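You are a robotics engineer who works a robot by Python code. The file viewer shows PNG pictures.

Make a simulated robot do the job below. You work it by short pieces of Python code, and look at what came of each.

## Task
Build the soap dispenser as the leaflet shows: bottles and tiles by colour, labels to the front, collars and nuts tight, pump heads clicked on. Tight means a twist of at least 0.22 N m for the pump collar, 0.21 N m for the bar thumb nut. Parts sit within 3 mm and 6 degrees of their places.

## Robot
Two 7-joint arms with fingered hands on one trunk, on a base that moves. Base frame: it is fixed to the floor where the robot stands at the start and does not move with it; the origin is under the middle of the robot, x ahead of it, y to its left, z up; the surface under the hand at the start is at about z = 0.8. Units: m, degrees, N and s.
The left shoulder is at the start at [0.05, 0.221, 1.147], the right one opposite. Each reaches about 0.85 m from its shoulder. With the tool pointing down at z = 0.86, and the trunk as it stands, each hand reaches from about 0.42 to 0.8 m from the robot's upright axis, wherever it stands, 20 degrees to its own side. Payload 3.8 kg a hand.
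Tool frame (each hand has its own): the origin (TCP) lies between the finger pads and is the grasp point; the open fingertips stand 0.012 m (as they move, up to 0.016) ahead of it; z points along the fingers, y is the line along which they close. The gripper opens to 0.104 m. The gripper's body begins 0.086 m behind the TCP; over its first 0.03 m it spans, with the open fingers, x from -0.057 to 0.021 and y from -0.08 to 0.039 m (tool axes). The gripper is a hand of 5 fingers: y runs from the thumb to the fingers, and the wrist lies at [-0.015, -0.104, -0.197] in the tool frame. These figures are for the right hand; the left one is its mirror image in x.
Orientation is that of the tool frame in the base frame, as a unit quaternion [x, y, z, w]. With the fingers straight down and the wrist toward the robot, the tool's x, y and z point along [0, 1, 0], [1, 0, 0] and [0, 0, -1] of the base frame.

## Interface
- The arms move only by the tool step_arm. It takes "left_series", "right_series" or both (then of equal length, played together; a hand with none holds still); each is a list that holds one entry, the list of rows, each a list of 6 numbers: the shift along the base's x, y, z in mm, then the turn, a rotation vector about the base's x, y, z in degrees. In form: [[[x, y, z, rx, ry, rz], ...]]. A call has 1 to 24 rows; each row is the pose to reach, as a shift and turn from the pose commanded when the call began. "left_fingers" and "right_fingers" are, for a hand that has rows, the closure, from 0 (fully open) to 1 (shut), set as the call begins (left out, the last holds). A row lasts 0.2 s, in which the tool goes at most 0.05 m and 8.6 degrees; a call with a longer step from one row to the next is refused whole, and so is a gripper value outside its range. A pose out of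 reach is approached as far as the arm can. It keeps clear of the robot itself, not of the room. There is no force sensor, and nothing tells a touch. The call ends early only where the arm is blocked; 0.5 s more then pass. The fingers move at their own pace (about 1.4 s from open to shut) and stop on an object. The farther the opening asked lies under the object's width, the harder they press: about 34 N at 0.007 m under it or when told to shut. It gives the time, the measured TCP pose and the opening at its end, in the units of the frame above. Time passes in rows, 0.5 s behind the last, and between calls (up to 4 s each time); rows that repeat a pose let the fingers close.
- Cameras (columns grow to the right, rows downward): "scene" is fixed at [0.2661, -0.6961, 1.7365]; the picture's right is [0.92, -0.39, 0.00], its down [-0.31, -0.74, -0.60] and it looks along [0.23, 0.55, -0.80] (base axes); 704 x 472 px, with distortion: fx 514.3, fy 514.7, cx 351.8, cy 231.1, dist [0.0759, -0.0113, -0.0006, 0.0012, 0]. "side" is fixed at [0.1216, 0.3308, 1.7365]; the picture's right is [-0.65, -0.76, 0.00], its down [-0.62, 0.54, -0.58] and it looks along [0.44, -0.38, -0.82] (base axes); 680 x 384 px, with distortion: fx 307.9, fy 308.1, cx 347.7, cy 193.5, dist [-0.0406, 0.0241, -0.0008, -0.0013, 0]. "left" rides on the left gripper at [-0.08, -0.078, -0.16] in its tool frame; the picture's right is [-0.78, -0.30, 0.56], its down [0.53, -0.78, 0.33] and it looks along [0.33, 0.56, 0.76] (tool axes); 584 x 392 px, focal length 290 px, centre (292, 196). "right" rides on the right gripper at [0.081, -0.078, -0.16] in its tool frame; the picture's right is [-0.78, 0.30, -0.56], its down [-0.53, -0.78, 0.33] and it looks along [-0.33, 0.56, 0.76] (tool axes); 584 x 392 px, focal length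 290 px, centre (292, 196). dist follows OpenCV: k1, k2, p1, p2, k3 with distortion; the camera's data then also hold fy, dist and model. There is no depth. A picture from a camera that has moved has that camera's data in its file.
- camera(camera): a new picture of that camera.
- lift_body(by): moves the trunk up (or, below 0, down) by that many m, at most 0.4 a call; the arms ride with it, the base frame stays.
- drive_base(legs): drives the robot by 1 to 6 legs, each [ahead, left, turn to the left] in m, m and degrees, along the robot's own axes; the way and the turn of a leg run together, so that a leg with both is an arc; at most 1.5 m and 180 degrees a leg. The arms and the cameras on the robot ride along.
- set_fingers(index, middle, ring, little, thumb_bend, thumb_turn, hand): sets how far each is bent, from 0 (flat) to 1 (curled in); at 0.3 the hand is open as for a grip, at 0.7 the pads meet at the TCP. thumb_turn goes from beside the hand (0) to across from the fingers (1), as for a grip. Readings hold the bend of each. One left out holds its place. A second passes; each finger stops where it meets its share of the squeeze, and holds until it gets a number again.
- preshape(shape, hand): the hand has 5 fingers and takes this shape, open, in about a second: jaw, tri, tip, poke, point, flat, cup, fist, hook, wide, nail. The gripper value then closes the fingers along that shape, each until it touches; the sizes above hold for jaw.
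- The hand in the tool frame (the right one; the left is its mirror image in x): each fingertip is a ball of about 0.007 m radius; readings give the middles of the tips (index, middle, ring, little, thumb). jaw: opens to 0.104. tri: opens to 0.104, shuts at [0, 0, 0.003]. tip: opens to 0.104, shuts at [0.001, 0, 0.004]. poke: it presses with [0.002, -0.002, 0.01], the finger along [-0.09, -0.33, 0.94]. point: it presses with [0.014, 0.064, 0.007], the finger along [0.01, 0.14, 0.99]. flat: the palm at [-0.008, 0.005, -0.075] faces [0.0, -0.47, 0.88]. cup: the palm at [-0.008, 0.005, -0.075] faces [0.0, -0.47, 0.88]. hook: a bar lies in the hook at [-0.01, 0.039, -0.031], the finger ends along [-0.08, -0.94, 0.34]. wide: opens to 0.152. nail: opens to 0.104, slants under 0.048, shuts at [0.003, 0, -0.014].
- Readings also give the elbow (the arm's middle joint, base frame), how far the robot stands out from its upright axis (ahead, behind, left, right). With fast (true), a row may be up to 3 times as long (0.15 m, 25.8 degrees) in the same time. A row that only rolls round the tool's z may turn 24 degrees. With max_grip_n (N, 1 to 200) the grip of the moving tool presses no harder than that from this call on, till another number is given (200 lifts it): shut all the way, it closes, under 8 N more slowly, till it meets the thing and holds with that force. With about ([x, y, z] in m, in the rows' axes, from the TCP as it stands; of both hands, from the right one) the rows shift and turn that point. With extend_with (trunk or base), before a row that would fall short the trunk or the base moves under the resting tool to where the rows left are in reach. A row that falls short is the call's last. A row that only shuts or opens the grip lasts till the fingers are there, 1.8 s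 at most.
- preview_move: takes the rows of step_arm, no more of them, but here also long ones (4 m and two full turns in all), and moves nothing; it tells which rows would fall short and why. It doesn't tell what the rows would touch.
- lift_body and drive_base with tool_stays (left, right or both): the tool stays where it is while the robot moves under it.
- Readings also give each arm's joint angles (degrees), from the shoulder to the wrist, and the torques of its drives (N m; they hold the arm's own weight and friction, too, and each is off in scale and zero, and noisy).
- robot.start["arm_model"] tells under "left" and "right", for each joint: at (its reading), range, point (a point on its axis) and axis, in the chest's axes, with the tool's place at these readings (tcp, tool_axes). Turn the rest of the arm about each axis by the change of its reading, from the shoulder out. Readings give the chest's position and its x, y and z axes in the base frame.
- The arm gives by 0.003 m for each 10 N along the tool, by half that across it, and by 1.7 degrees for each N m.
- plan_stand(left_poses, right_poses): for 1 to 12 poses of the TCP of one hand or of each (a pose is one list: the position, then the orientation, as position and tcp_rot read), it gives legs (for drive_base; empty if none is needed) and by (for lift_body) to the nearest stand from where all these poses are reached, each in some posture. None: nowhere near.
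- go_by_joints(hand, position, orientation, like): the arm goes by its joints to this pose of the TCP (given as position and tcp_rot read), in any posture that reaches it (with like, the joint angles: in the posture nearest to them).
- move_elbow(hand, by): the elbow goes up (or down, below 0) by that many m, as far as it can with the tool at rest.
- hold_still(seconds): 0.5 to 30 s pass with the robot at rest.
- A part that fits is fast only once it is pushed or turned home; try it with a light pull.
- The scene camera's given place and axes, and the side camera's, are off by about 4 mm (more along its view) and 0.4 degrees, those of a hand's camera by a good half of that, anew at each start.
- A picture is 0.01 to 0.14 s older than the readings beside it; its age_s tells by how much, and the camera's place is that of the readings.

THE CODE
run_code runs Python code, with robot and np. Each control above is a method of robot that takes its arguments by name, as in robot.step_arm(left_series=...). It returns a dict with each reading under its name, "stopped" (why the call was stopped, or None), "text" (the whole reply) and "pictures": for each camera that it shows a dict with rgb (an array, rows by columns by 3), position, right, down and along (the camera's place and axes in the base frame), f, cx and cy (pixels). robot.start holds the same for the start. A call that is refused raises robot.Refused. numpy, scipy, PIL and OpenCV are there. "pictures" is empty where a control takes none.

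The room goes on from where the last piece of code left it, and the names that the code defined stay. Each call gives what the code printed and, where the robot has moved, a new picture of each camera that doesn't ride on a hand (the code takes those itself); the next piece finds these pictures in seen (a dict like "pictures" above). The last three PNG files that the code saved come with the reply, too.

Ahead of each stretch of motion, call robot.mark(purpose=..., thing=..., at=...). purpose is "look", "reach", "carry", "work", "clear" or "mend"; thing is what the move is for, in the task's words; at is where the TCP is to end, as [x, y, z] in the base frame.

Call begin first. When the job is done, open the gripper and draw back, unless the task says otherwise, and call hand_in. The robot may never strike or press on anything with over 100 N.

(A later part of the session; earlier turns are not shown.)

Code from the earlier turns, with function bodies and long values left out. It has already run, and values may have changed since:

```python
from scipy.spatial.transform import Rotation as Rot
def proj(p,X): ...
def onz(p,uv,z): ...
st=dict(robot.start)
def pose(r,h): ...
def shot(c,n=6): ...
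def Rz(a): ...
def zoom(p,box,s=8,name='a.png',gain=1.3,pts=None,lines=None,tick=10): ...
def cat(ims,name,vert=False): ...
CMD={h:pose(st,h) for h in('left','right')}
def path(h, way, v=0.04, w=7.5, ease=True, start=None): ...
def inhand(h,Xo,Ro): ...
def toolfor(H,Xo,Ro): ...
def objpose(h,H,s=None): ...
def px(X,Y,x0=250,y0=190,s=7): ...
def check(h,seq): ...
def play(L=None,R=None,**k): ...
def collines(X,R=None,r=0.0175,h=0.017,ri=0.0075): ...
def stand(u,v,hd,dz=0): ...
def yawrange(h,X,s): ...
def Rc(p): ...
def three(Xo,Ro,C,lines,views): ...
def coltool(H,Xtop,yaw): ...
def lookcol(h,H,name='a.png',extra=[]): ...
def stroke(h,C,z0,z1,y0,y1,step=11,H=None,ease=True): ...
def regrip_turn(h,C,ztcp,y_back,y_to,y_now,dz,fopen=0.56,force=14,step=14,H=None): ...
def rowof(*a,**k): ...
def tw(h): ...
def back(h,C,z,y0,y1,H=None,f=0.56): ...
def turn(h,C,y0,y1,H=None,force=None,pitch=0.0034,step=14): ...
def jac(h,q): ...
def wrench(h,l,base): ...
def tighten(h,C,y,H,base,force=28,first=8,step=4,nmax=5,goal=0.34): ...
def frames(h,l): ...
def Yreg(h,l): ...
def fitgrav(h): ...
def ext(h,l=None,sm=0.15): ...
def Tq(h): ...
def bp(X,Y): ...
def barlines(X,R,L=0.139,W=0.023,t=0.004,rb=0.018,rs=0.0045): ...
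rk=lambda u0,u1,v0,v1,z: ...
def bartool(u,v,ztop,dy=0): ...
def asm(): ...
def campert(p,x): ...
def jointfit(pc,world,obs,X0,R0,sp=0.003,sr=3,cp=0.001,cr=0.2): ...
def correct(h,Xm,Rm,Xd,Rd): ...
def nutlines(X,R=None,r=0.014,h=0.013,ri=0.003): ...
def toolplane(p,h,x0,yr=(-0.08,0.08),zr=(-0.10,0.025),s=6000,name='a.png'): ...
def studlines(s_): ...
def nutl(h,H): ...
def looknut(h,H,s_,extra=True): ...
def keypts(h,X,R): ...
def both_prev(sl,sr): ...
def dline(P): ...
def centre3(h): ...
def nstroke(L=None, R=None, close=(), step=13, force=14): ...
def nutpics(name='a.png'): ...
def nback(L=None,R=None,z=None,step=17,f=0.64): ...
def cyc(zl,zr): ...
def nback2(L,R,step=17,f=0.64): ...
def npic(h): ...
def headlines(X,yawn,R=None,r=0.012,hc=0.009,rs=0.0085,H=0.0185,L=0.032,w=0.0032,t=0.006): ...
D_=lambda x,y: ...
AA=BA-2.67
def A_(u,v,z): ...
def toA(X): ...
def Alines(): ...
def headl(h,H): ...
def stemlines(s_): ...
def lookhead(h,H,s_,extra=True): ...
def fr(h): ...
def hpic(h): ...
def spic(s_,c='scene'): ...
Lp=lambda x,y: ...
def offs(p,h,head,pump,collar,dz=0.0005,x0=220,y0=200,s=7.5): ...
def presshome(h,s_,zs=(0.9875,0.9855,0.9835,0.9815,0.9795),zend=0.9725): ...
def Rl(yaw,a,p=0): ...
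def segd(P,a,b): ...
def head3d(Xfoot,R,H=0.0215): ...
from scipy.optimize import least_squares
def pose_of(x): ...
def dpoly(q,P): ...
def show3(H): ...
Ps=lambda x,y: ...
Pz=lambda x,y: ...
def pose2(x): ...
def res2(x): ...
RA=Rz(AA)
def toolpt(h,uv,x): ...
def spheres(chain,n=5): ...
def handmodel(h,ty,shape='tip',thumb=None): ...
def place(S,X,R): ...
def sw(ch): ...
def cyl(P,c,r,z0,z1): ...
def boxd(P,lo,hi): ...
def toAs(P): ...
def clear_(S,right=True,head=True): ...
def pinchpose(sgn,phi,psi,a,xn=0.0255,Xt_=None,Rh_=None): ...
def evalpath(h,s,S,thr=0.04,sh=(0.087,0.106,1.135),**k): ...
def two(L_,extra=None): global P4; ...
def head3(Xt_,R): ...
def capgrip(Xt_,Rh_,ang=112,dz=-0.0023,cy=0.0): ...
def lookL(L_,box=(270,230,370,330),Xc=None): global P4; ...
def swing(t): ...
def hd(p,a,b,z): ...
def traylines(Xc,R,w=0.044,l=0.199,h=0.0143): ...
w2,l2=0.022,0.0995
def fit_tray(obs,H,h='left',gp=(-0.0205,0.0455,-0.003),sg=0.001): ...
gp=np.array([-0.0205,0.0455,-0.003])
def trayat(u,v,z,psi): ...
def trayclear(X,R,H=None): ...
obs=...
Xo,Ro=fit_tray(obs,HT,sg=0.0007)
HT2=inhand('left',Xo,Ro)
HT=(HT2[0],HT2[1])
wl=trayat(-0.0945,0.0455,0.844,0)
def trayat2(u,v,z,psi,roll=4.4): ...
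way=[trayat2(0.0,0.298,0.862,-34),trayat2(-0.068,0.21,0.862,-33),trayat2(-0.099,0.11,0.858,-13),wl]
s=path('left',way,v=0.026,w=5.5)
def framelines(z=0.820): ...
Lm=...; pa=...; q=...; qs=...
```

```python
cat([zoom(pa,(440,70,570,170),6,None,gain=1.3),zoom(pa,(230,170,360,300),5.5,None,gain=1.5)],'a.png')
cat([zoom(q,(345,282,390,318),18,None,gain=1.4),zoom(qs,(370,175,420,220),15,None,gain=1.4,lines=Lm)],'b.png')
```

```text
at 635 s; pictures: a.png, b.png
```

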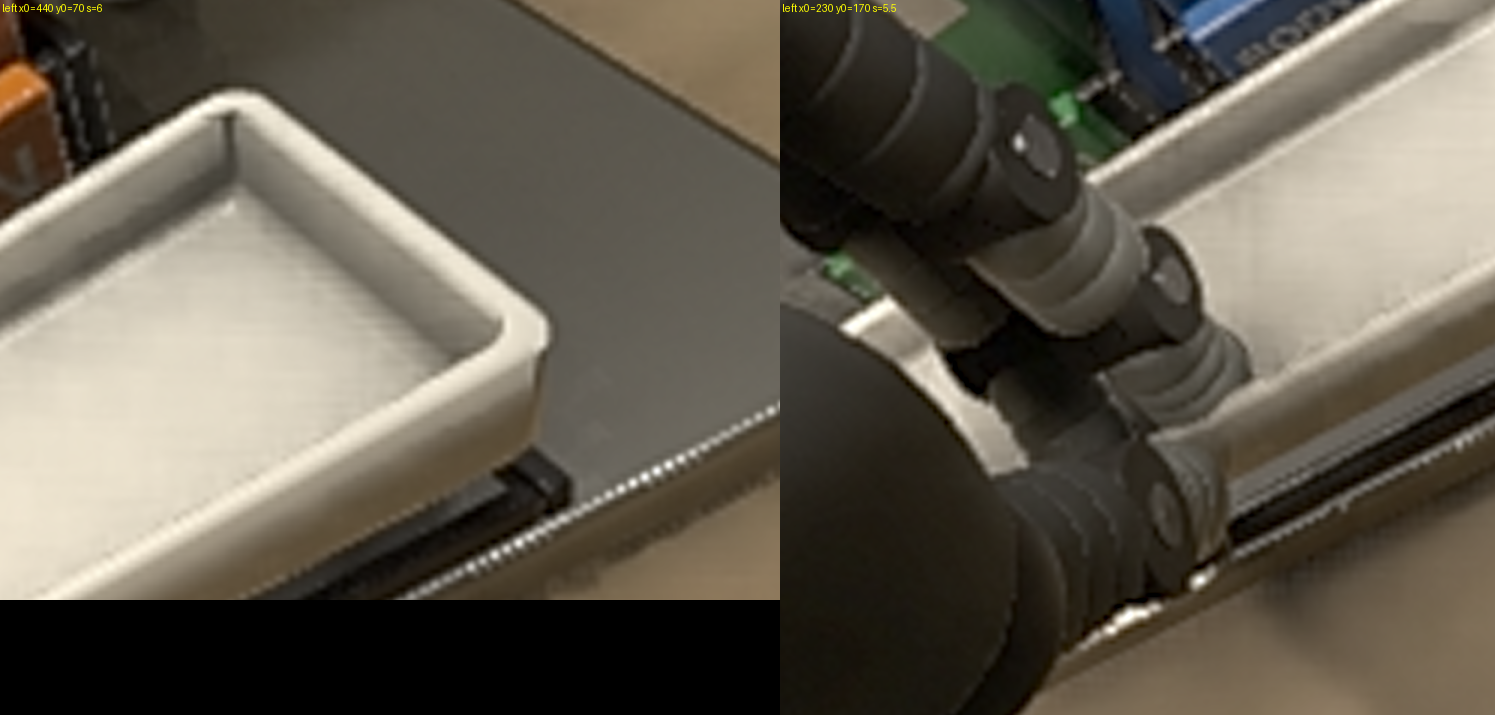

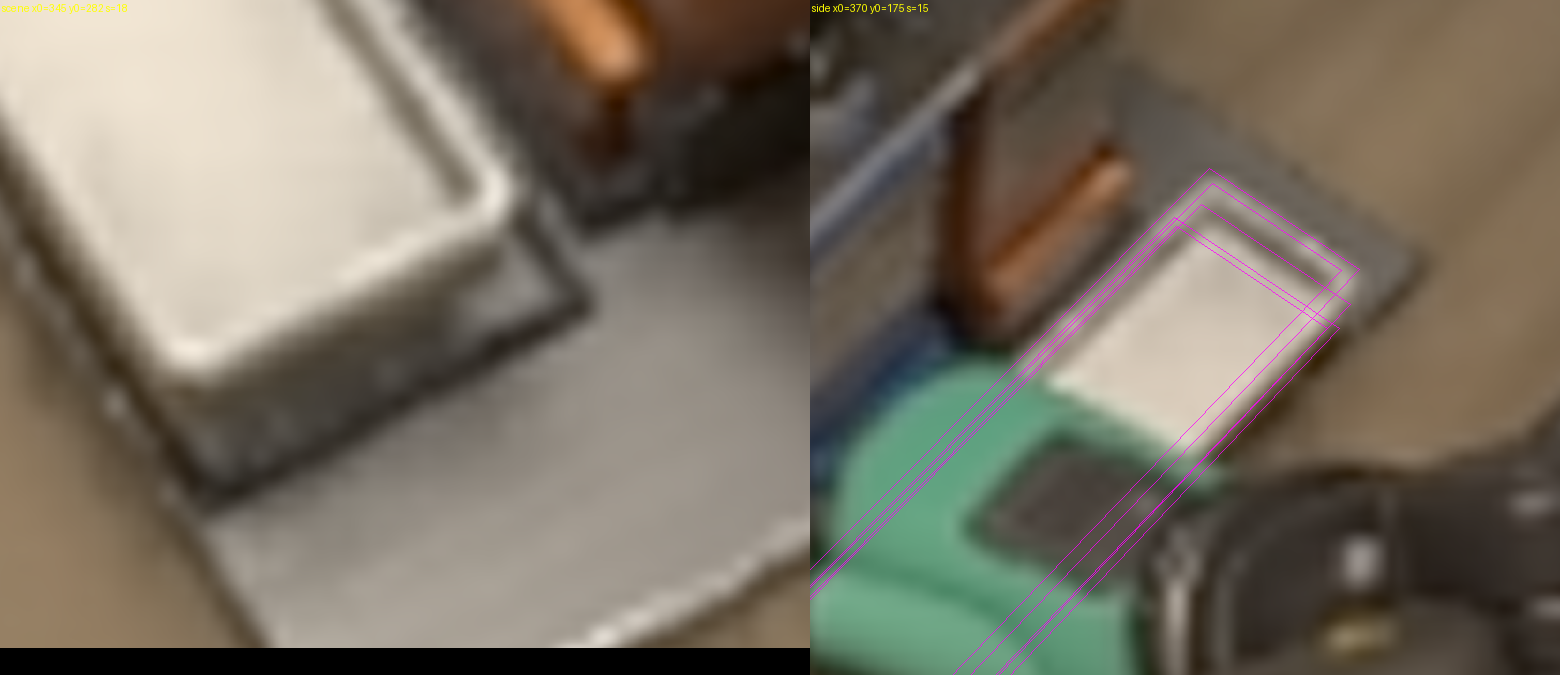

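```python
def fit_gen(pts,lns,X0,R0,gp,sg=0.001,sr=6,sig=0.5):
    G0=X0+R0.apply(gp)
    def pz(x):
        R=R0*Rot.from_rotvec(x[3:]); return G0+x[:3]-R.apply(gp),R
    def res(x):
        X,R=pz(x); o=[(proj(p,X+R.apply(l))-u)/sig for p,l,u in pts]
        for p,a,b,u in lns:
            A,B_=proj(p,X+R.apply(a)),proj(p,X+R.apply(b)); d=(B_-A)/np.linalg.norm(B_-A); e=u-A; o.append([(d[0]*e[1]-d[1]*e[0])/sig])
        return np.concatenate(o+[x[:3]/sg,x[3:]/np.radians(sr)])
    s=least_squares(res,np.zeros(6),x_scale=0.001)
    print('fit',(s.x[:3]*1000).round(1),np.degrees(s.x[3:]).round(1),'res',(s.fun[:-6]*sig).round(1)); return pz(s.x)
Fq=[A_(-0.045,-0.1024,0.820),A_(-0.0945,-0.1024,0.820)]
dq=np.mean([px(597,312,345,282,18)-proj(q,Fq[0]),px(205,522,345,282,18)-proj(q,Fq[1])],0); print('scene offset',dq)
print('left frame corner',px(572,483,440,70,6),proj(pa,Fq[1]))
wi,li=w2-0.003,l2-0.003
pts=[(pa,[w2,-l2,0],px(238,75,440,70,6)),(pa,[wi,-li,0],px(228,116,440,70,6)),(pa,[-wi,-li,0],px(513,330,440,70,6)),(pa,[-w2,-l2,0],px(570,332,440,70,6)),
     (q,[w2,-l2,0],px(522,200,345,282,18)-dq),(q,[-w2,-l2,0],px(182,385,345,282,18)-dq)]
lns=[(pa,[w2,-l2,0],[w2,l2,0],px(a,b,230,170,5.5)) for a,b in ((310,172),(605,0),(62,325))]+[(pa,[-wi,-l2,0],[-wi,l2,0],px(a,b,230,170,5.5)) for a,b in ((490,378),(715,255))]
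lns+=[(pa,[-w2,-l2,-0.0143],[-w2,l2,-0.0143],u) for u in (px(452,480,230,170,5.5),px(715,337,230,170,5.5),px(260,598,440,70,6),px(530,447,440,70,6))]
Xo,Ro=fit_gen(pts,lns,*objpose('left',HT),gp)
print([ (toA(Xo+Ro.apply([a*w2,b*l2,-0.0143]))*1000).round(1) for a in (-1,1) for b in (-1,1)],np.degrees((RA.inv()*Ro).as_rotvec()))
zoom(pa,(220,40,584,330),4,'a.png',gain=1.3,lines=traylines(Xo,Ro)+framelines())
```

```text
scene offset [-0.7696  0.4954]
left frame corner [535.3333 150.5   ] [535.9315 150.7994]
fit [0.8 0.6 1.1] [ 0.9 -0.6 -0.3] res [ 0.4  0.3  0.1 -1.  -0.8  0.6  0.4  0.3  0.6  0.4  0.4  0.1  0.4 -1.
  0.3 -1.  -0.9  0.9  1.7 -0.9  0.5]
[array([-96.1, -99.9, 832.6]), array([-94.8,  99.1, 836.1]), array([ -52.1, -100.2,  833.3]), array([-50.9,  98.8, 836.7])] [ 1.0021 -0.8307 -0.3654]
at 635 s; pictures: a.png
```

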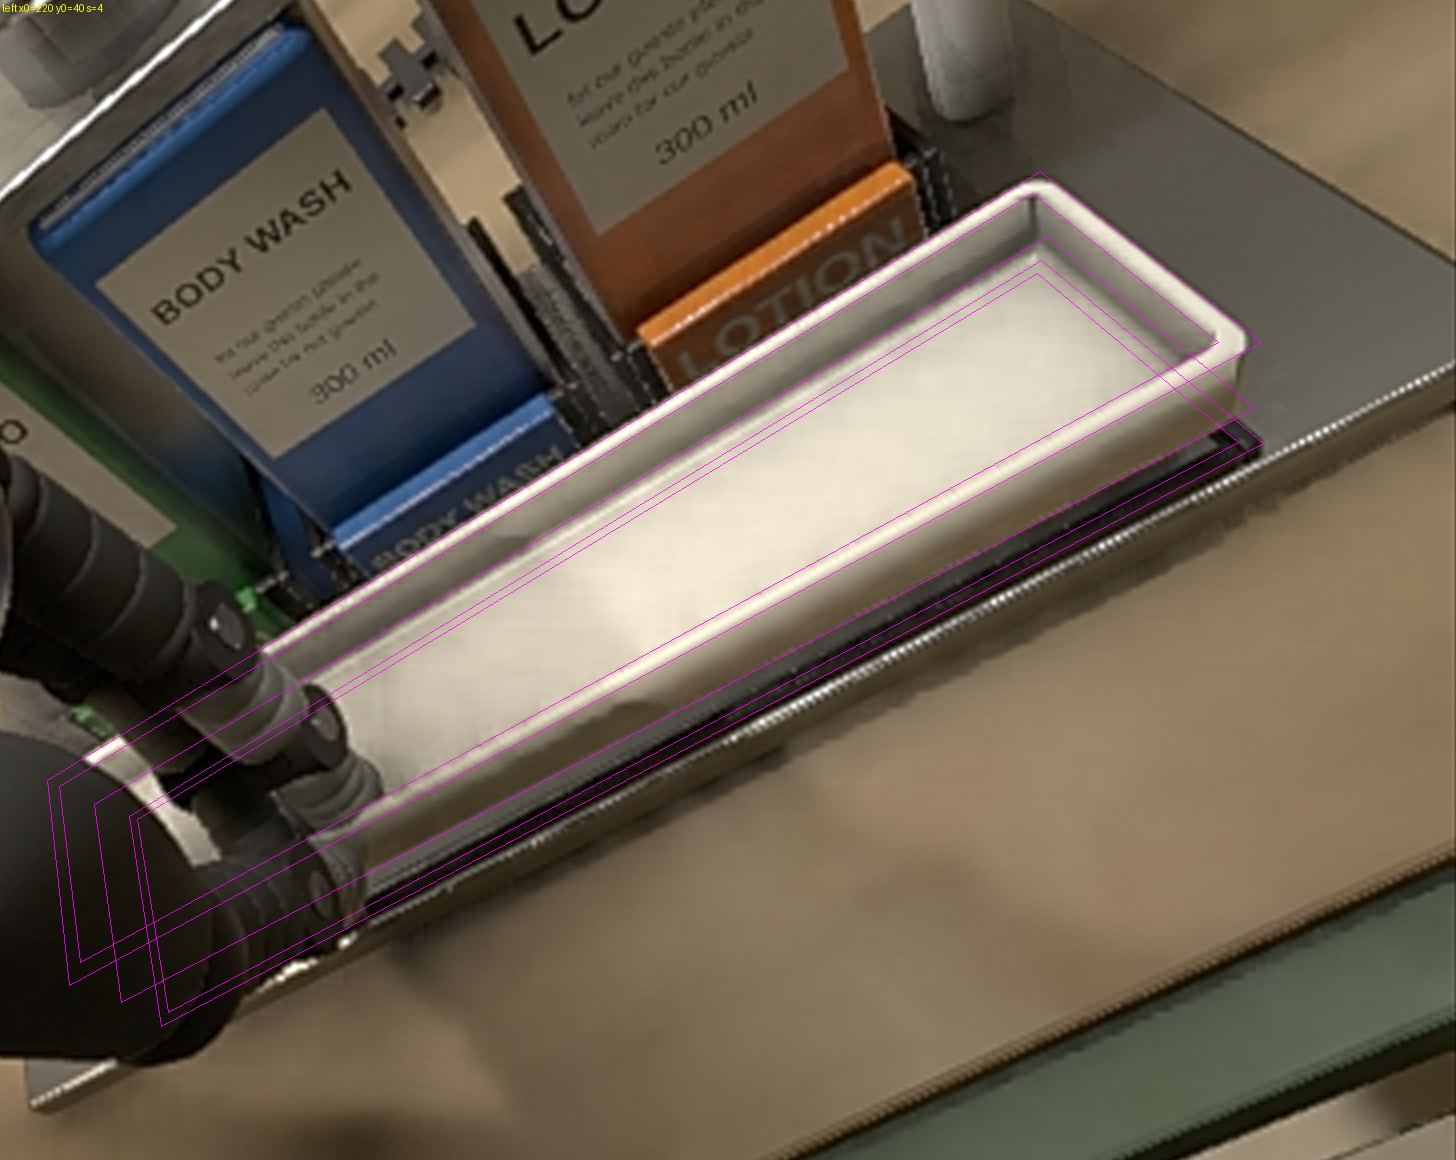

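```python
HT=inhand('left',Xo,Ro)
def traytool(du,dv,zb,dpsi=0): return toolfor(HT,A_(-0.0697+du,dv,zb+0.0143),Rz(AA+dpsi))
play(L=path('left',[traytool(0,0,0.829),traytool(0,0,0.8222)],v=0.004)); fr('left')
def lookT():
    global pa,q,qs
    pa=shot('left',5); qs=shot('side',8); q=shot('scene',8)
    Lm=traylines(*objpose('left',HT))+framelines()
    cat([zoom(pa,(440,70,570,190),6,None,gain=1.5,lines=Lm),zoom(pa,(440,70,570,190),6,None,gain=1.5)],'a.png')
    cat([zoom(pa,(230,180,400,330),5,None,gain=1.8),zoom(q,(345,282,390,322),18,None,gain=1.6)],'b.png')
    cat([zoom(q,(298,215,348,265),15,None,gain=1.6),zoom(qs,(335,200,385,250),15,None,gain=1.6,lines=Lm)],'c.png')
    Xo,Ro=objpose('left',HT); print([ (toA(Xo+Ro.apply([a*w2,b*l2,-0.0143]))*1000).round(1) for a in (-1,1) for b in (-1,1)])
lookT()
```

```text
left t 636.7 B [-93.8  45.  838.3] err [ 1.2 -0.7  0.9] [-0.  -0.2  0. ] open 0.0004 q [95.5, 21.4, -110.1, 129.5, 31.7, -89.6, 115.2] tq [12.87, -0.78, 6.66, 0.19, -0.95, -0.19, 0.07]
[-8.8  6.7  5.4  9.3  5.9  3.4 -0.4 -5.8  3.2] [ 1.65 -0.9  -1.73  0.09 -0.05  0.05] cmd z 0.8374
[array([ -90.4, -100.4,  823.2]), array([-90.6,  98.6, 823.1]), array([ -46.4, -100.4,  823.3]), array([-46.6,  98.6, 823.2])]
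at 637 s; pictures: scene, side, a.png, b.png, c.png
```

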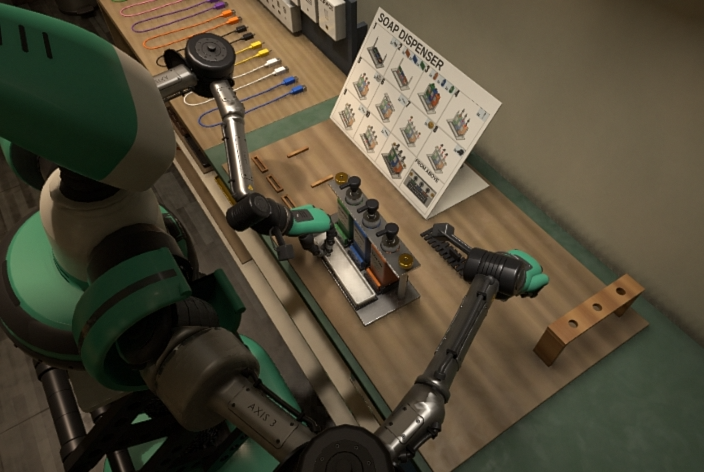

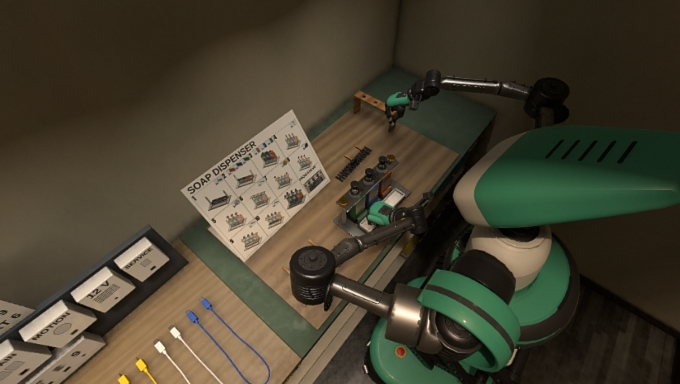

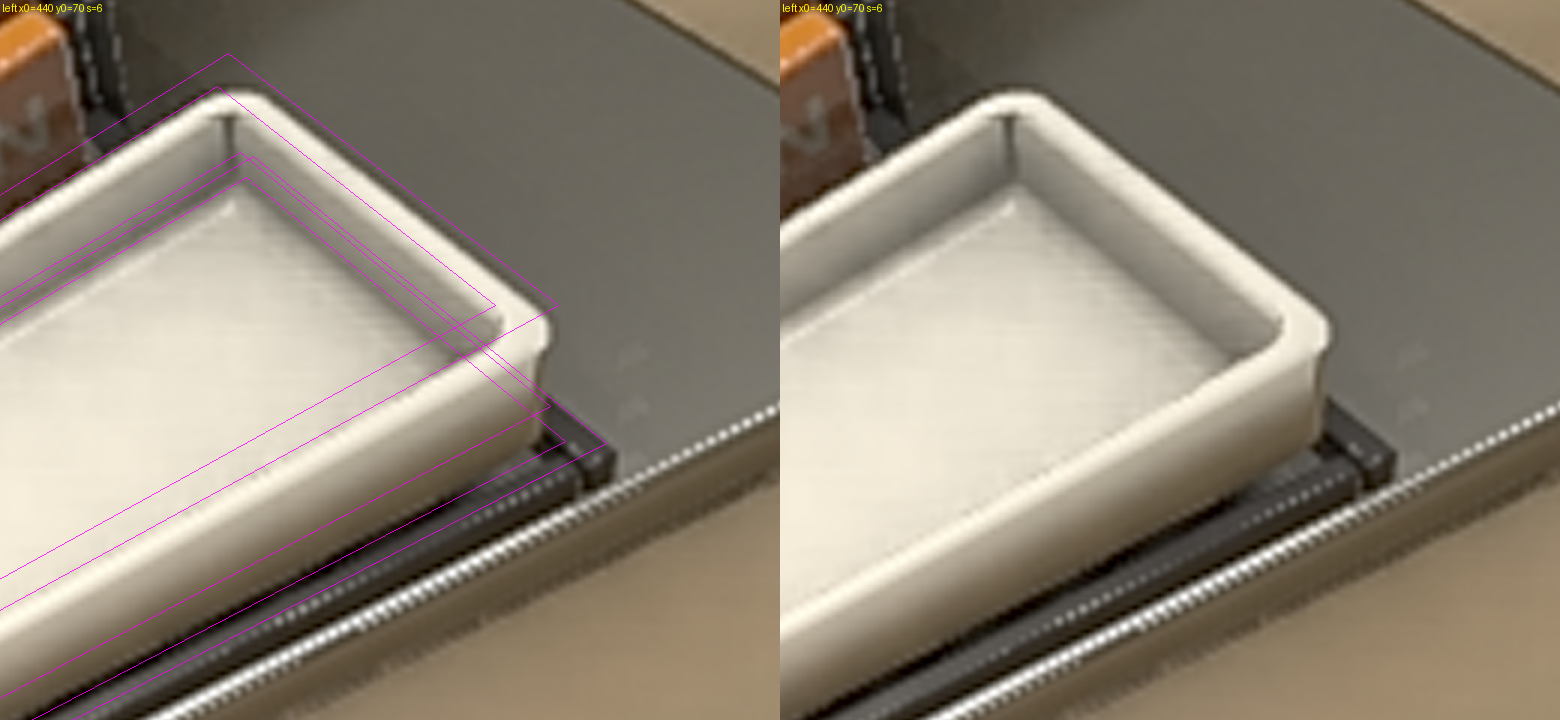

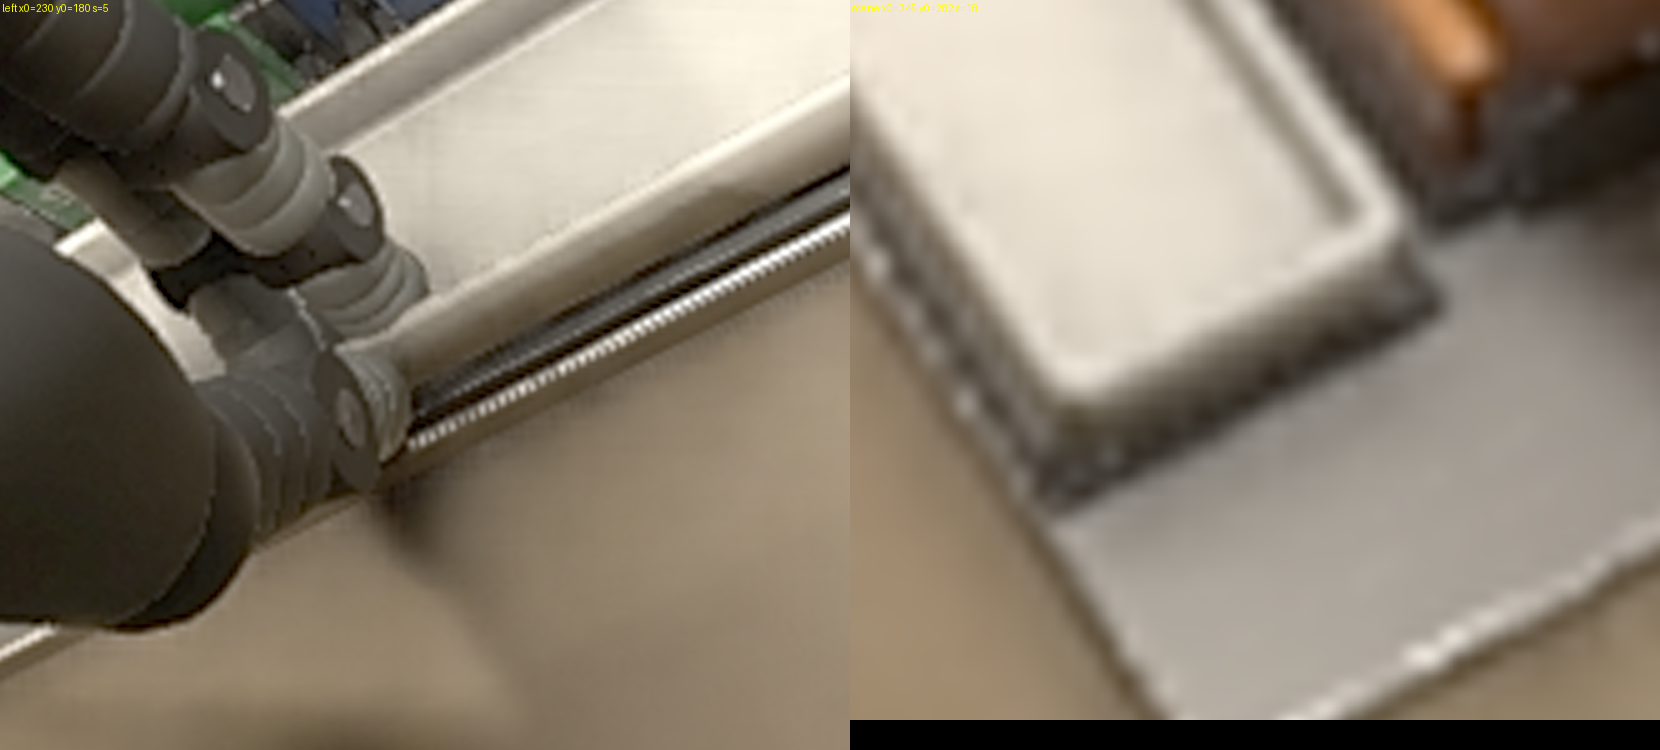

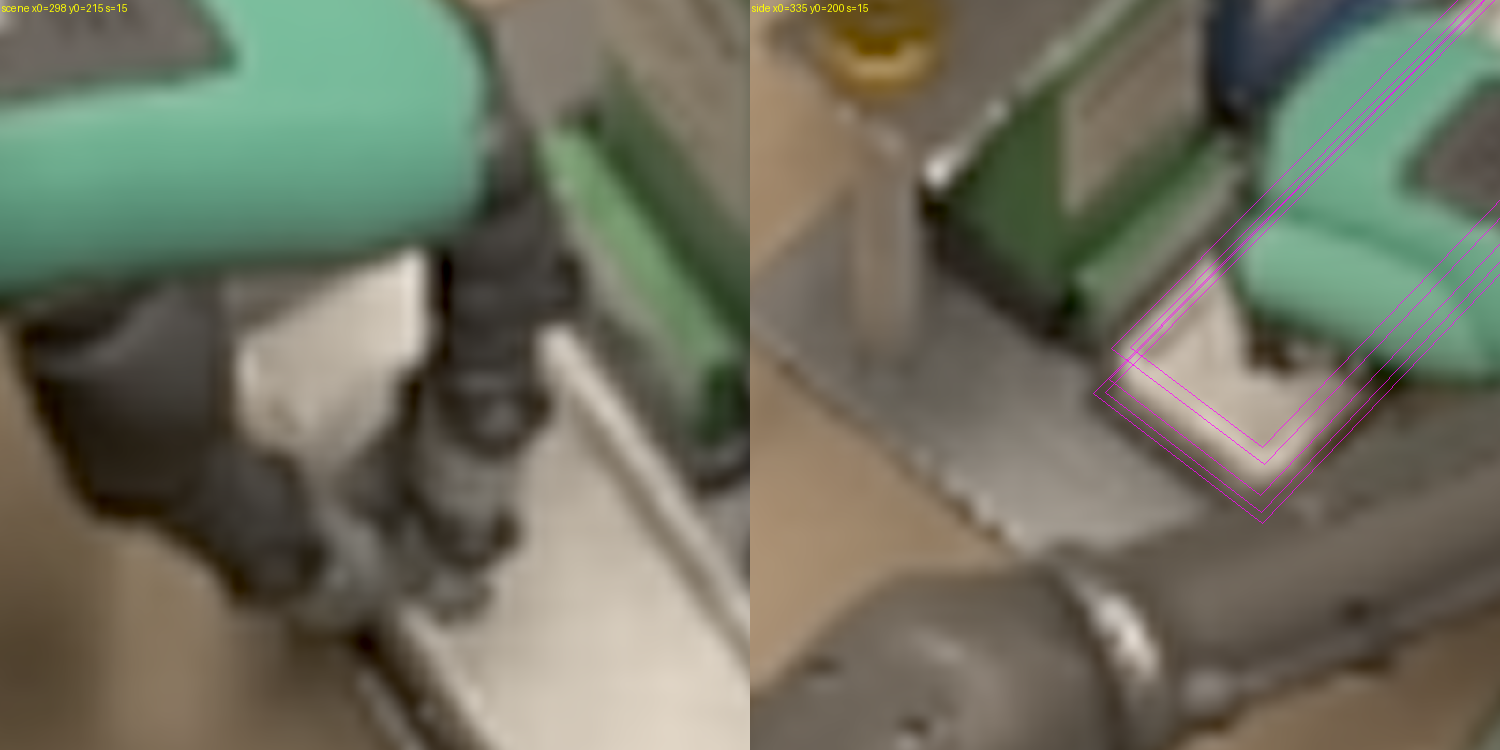

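```python
pts=[(pa,[w2,-l2,0],px(238,77,440,70,6)),(pa,[wi,-li,0],px(228,118,440,70,6)),(pa,[-wi,-li,0],px(513,332,440,70,6)),(pa,[-w2,-l2,0],px(570,334,440,70,6)),
     (q,[w2,-l2,0],px(566,220,345,282,18)-dq),(q,[-w2,-l2,0],px(225,408,345,282,18)-dq)]
lns=[(pa,[w2,-l2,0],[w2,l2,0],px(a,b,230,180,5)) for a,b in ((282,106),(460,0),(56,245))]+[(pa,[-wi,-l2,0],[-wi,l2,0],px(a,b,230,180,5)) for a,b in ((440,296),(850,70))]
lns+=[(pa,[-w2,-l2,-0.0143],[-w2,l2,-0.0143],u) for u in (px(410,388,230,180,5),px(850,162,230,180,5),px(30,720,440,70,6),px(530,447,440,70,6))]
Xo,Ro=fit_gen(pts,lns,*objpose('left',HT),gp,sg=0.002)
print([ (toA(Xo+Ro.apply([a*w2,b*l2,-0.0143]))*1000).round(1) for a in (-1,1) for b in (-1,1)],np.degrees((RA.inv()*Ro).as_rotvec()))
print('frame corner seen',toA(onz(pa,px(615,455,440,70,6),0.820)),'inner',toA(onz(pa,px(572,455,440,70,6),0.820)))
for u in (px(410,418,230,180,5),px(850,192,230,180,5)): print('frame front edge',toA(onz(pa,u,0.820)))
def toolfrom(p,h):
    m=1 if h=='right' else -1
    Ct=np.array([[-0.78,0.30*m,-0.56*m],[-0.53*m,-0.78,0.33],[-0.33*m,0.56,0.76]]).T
    C=np.c_[p['right'],p['down'],p['along']]; R=Rot.from_matrix(C)*Rot.from_matrix(Ct).inv()
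    return np.array(p['position'])-R.apply([0.0805*m,-0.078,-0.16]),R
print(toA(toolfrom(pa,'left')[0]),toA(pose(st,'left')[0]),toA(CMD['left'][0]))
Lm=traylines(Xo,Ro)+framelines()
zoom(pa,(220,40,584,330),4,'a.png',gain=1.5,lines=Lm)
```

```text
fit [-2.8 -0.2 -0.4] [ 0.6 -0.   0.3] res [-0.   0.4 -0.2 -0.9 -0.7  0.3  0.4  0.  -0.5  1.3 -0.3  0.9  0.2 -0.3
  0.1 -0.7 -0.2  1.   0.1 -1.   0.5]
[array([ -92.4, -100.1,  821.3]), array([-93.7,  98.9, 823.3]), array([-48.4, -99.8, 821.5]), array([-49.7,  99.2, 823.4])] [ 0.5556 -0.1948  0.3936]
frame corner seen [-0.0959 -0.1021  0.82  ] inner [-0.0939 -0.0999  0.82  ]
frame front edge [-0.0952  0.0454  0.82  ]
frame front edge [-0.0953 -0.0201  0.82  ]
[-0.0895  0.0463  0.8356] [-0.0906  0.0464  0.8383] [-0.0917  0.0473  0.8374]
at 637 s; pictures: a.png
```

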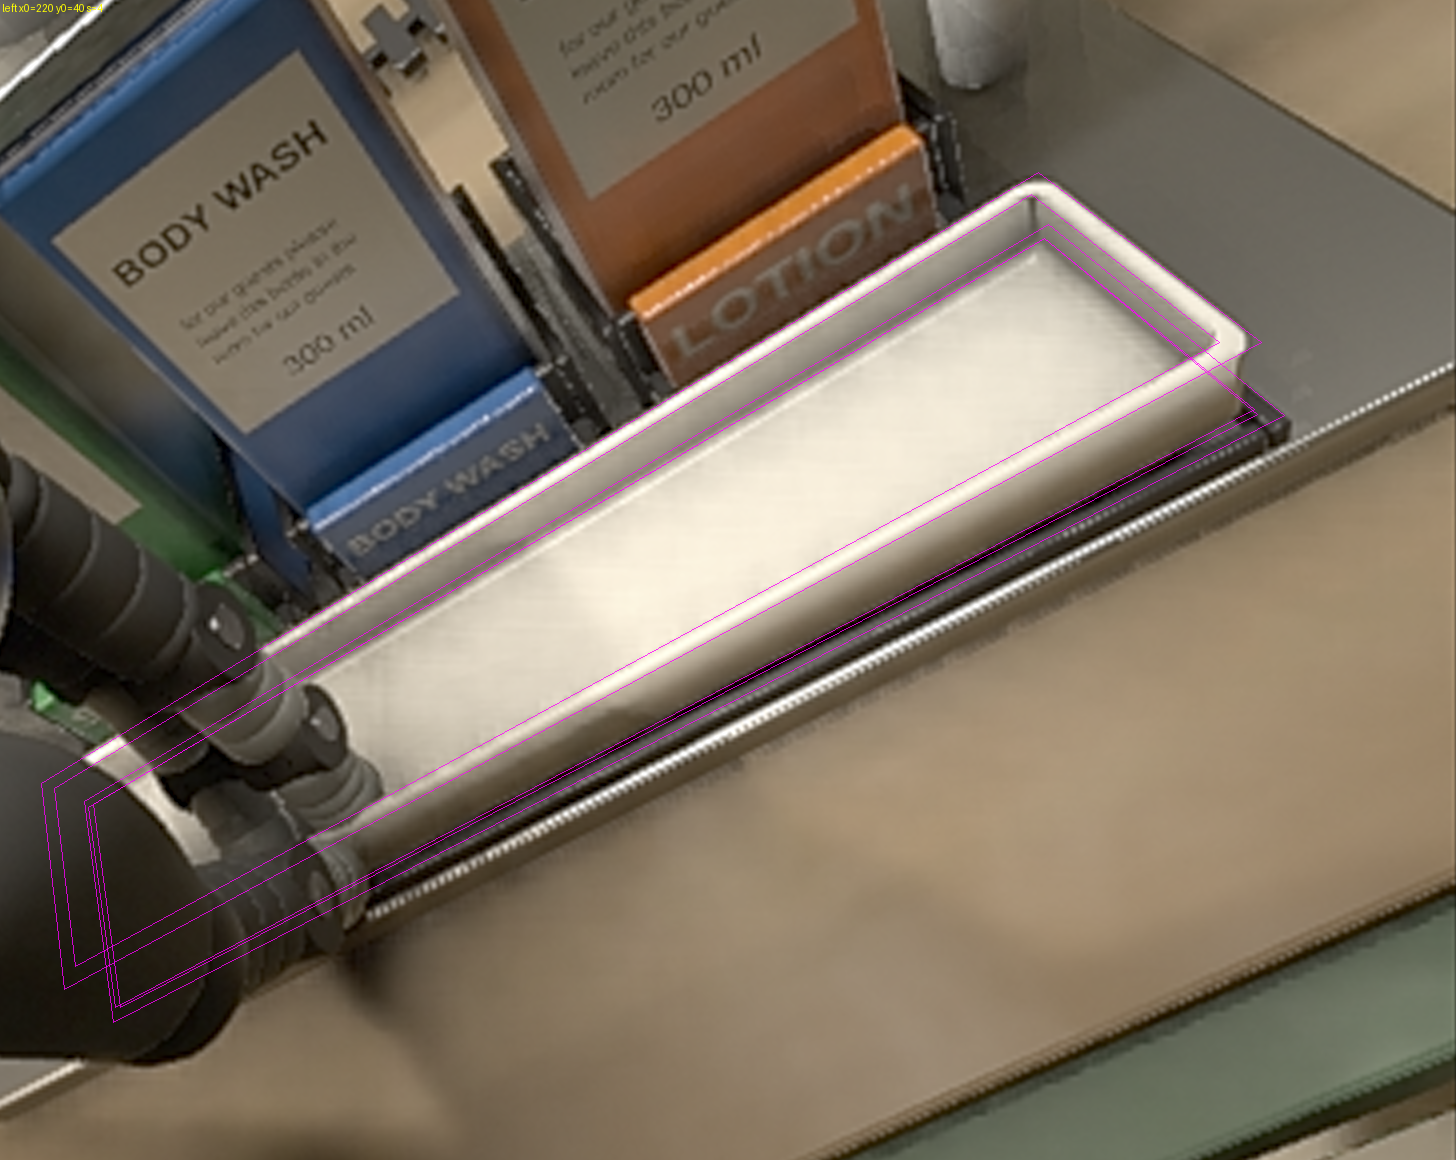

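```python
HT=inhand('left',Xo,Ro)
X0,R0=CMD['left']; R1=Rz(-0.35)*R0; X1=X0+RA.apply([0.0007,0.0006,0])
play(L=[(X1+[0,0,-dz],R1) for dz in (0.0005,0.002,0.004,0.0055)]); fr('left')
lookT()
```

```text
left t 637.7 B [-94.3  46.5 833.3] err [-0.2 -0.   1.4] [ 0.1 -0.1 -0.2] open 0.0004 q [95.0, 21.7, -110.8, 129.2, 30.7, -88.8, 114.9] tq [13.15, -0.58, 6.61, 0.92, -0.62, -0.15, 0.07]
[-8.8  6.7  5.4  9.3  5.9  3.4 -0.4 -5.8  3.2] [-0.22 -0.28 -0.59  0.04  0.03  0.06] cmd z 0.8319
[array([-94.4, -98.5, 816. ]), array([-93.8, 100.5, 818.4]), array([-50.4, -98.7, 816.1]), array([-49.8, 100.3, 818.5])]
at 638 s; pictures: scene, side, a.png, b.png, c.png
```

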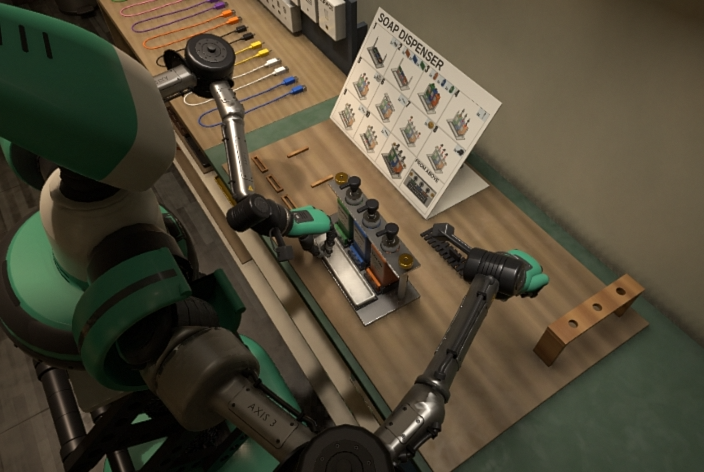

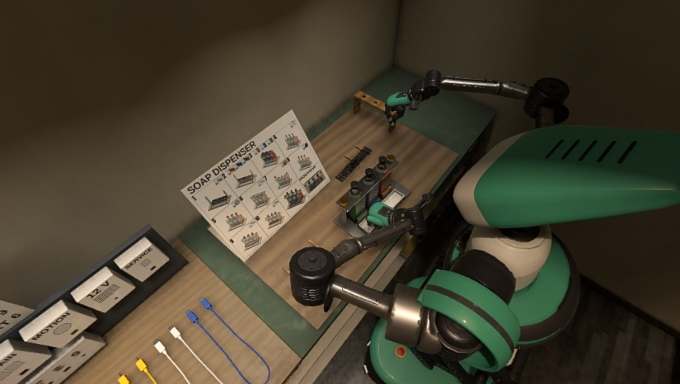

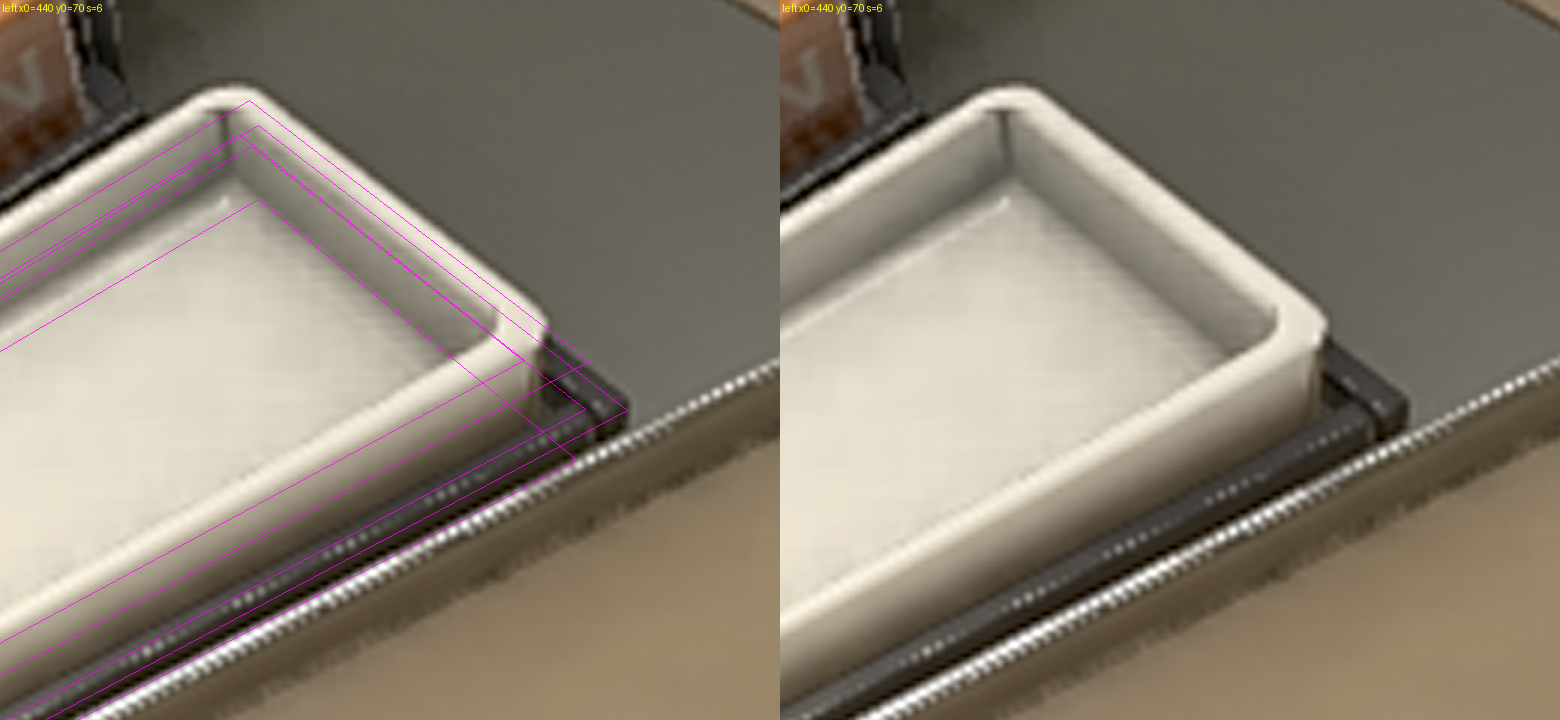

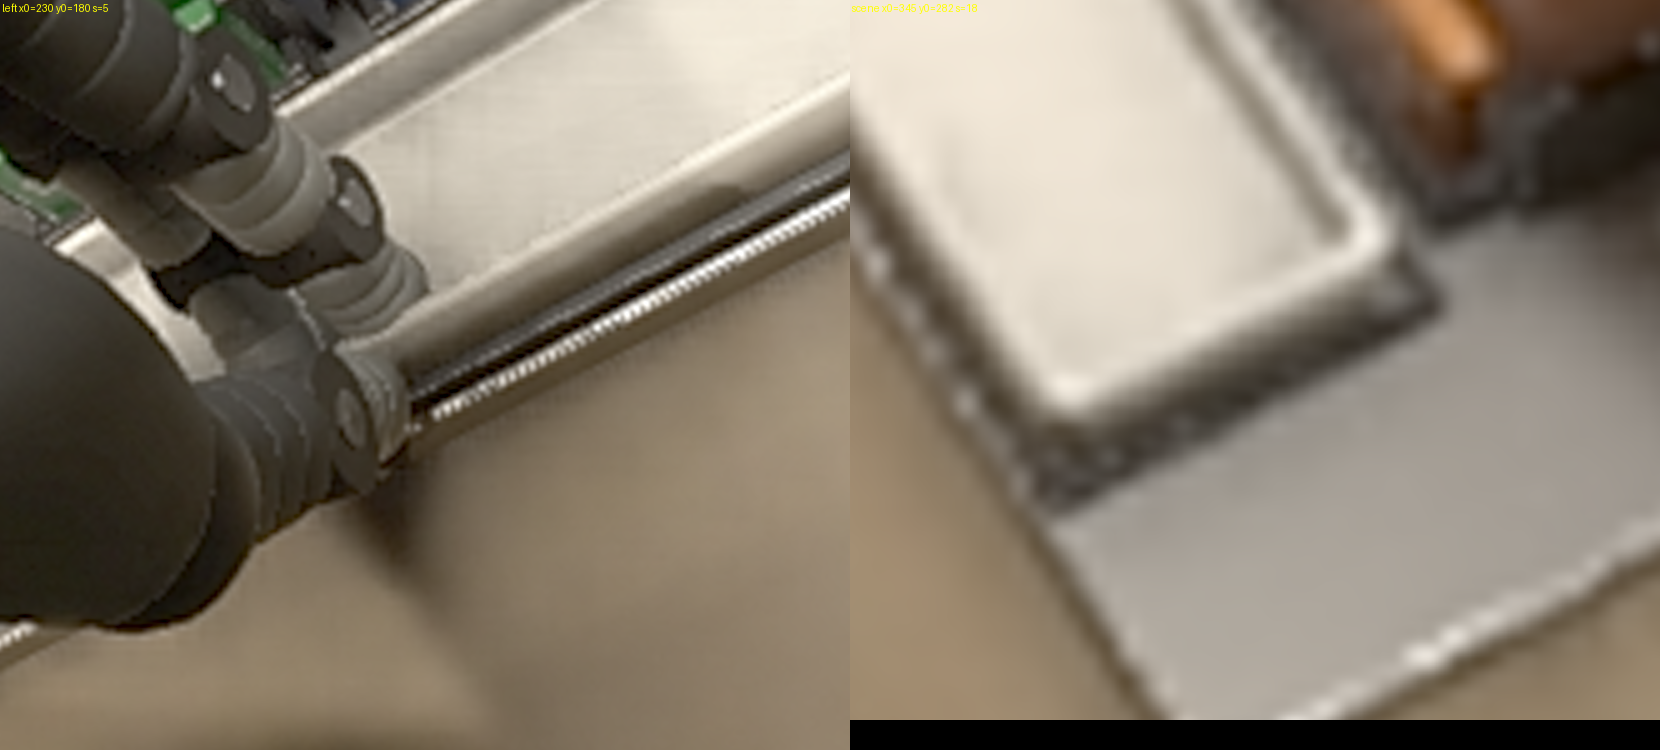

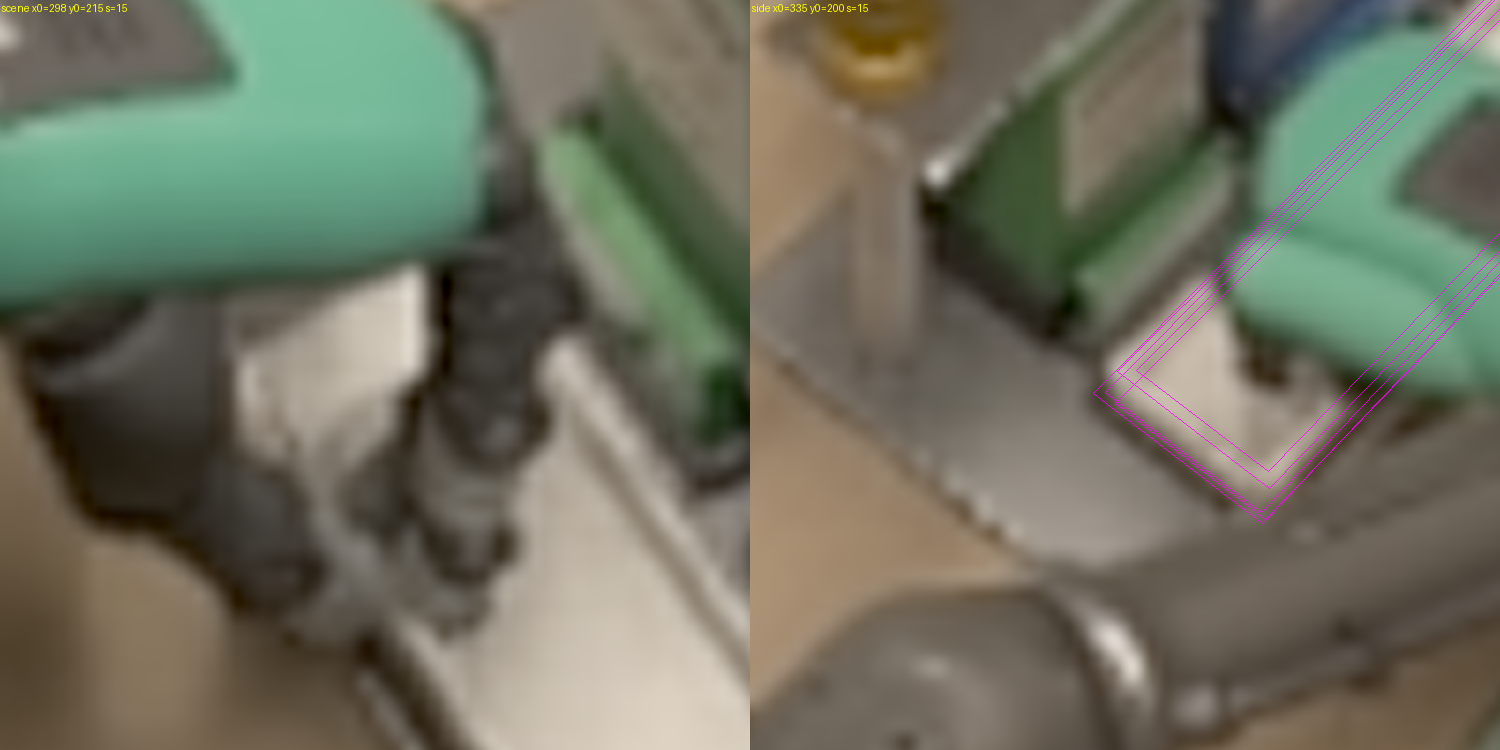

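```python
pts=[(pa,[w2,-l2,0],px(233,71,440,70,6)),(pa,[wi,-li,0],px(223,112,440,70,6)),(pa,[-wi,-li,0],px(508,327,440,70,6)),(pa,[-w2,-l2,0],px(565,329,440,70,6)),
     (q,[w2,-l2,0],px(556,238,345,282,18)-dq),(q,[-w2,-l2,0],px(218,426,345,282,18)-dq)]
lns=[(pa,[w2,-l2,0],[w2,l2,0],px(a,b,230,180,5)) for a,b in ((275,104),(452,0),(50,242))]+[(pa,[-wi,-l2,0],[-wi,l2,0],px(a,b,230,180,5)) for a,b in ((440,296),(850,70))]
Xo,Ro=fit_gen(pts,lns,*objpose('left',HT),gp,sg=0.002)
print([ (toA(Xo+Ro.apply([a*w2,b*l2,-0.0143]))*1000).round(1) for a in (-1,1) for b in (-1,1)],np.degrees((RA.inv()*Ro).as_rotvec()))
print('frame corner seen',toA(onz(pa,px(630,405,440,70,6),0.820)),'inner',toA(onz(pa,px(585,405,440,70,6),0.820)))
qs=shot('side',16)
cat([zoom(qs,(352,215,382,240),26,None,gain=1.6),zoom(qs,(352,215,382,240),26,None,gain=1.6,lines=traylines(Xo,Ro)+framelines())],'a.png')
```

```text
fit [ 1.4 -0.3  2.3] [ 0.5 -1.   0.6] res [-0.4  0.4 -0.5 -0.9 -0.2  0.6  0.9  0.3  0.   0.6  0.1  0.3  0.5 -0.4
  0.5 -0.5 -0.4]
[array([-91.4, -98.9, 817.2]), array([-92.8, 100.1, 821.1]), array([-47.4, -98.6, 818.1]), array([-48.9, 100.4, 821.9])] [ 1.1251 -1.131   0.4005]
frame corner seen [-0.0942 -0.1028  0.82  ] inner [-0.0921 -0.1006  0.82  ]
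at 638 s; pictures: a.png
```

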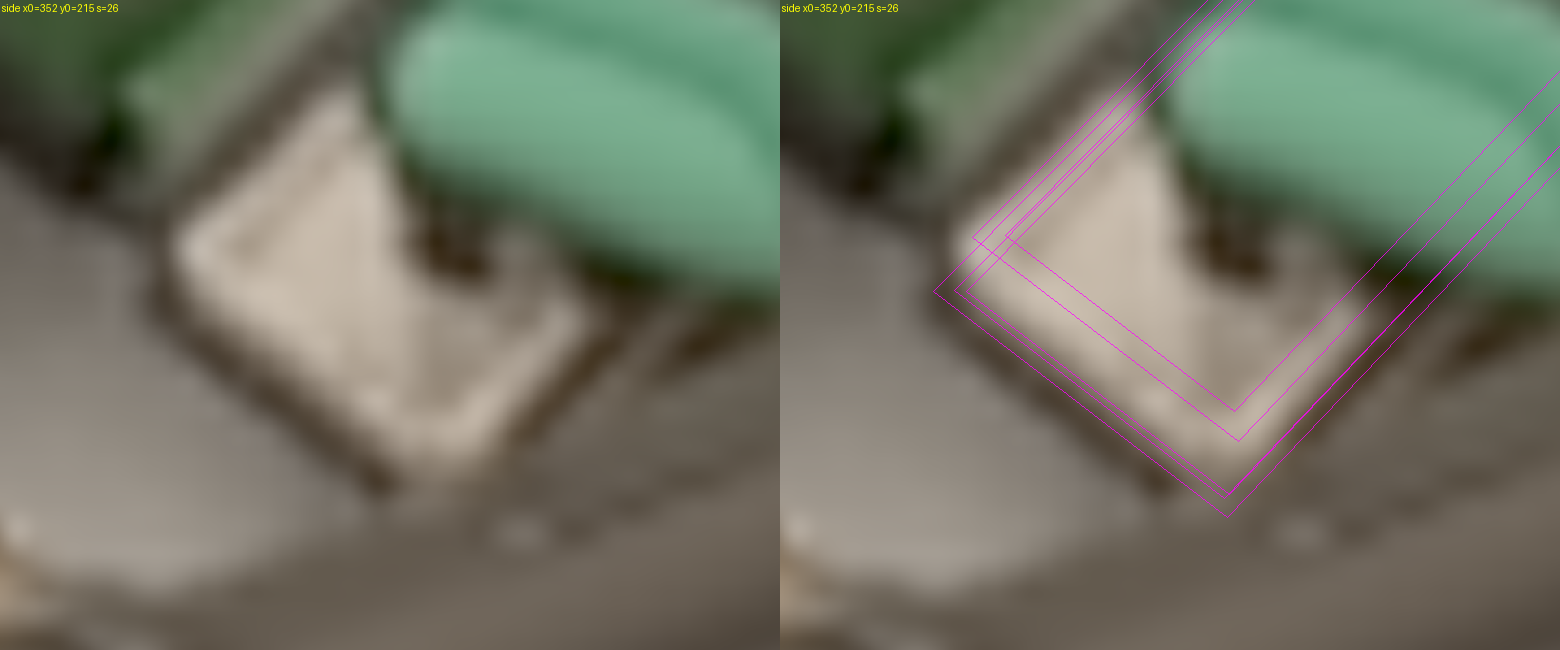

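```python
HT=inhand('left',Xo,Ro)
X0,R0=CMD['left']; R1=Rot.from_rotvec(RA.apply([-0.8,0,-0.3]),degrees=True)*R0; X1=X0+RA.apply([0.0006,-0.0013,0])
play(L=[(X1+[0,0,-dz],R1) for dz in (0.0,0.0012,0.0025)]); fr('left')
lookT()
```

```text
left t 638.4 B [-93.4  46.4 833.6] err [0.  1.2 4.2] [-0.1 -0.4  0.2] open 0.0004 q [94.7, 22.1, -110.8, 129.2, 29.9, -88.2, 115.4] tq [10.47, -1.04, 4.28, 1.42, -0.24, 0.54, 0.11]
[-10.5   6.1   5.3   9.3   6.3   3.4  -0.4  -5.8   3.2] [-0.03 -2.48 -8.12 -0.05 -0.22  0.02] cmd z 0.8294
[array([-90.1, -99.3, 820. ]), array([-91.9,  99.7, 820.5]), array([-46.1, -98.9, 821.1]), array([-47.9, 100.1, 821.5])]
at 638 s; pictures: scene, side, a.png, b.png, c.png
```

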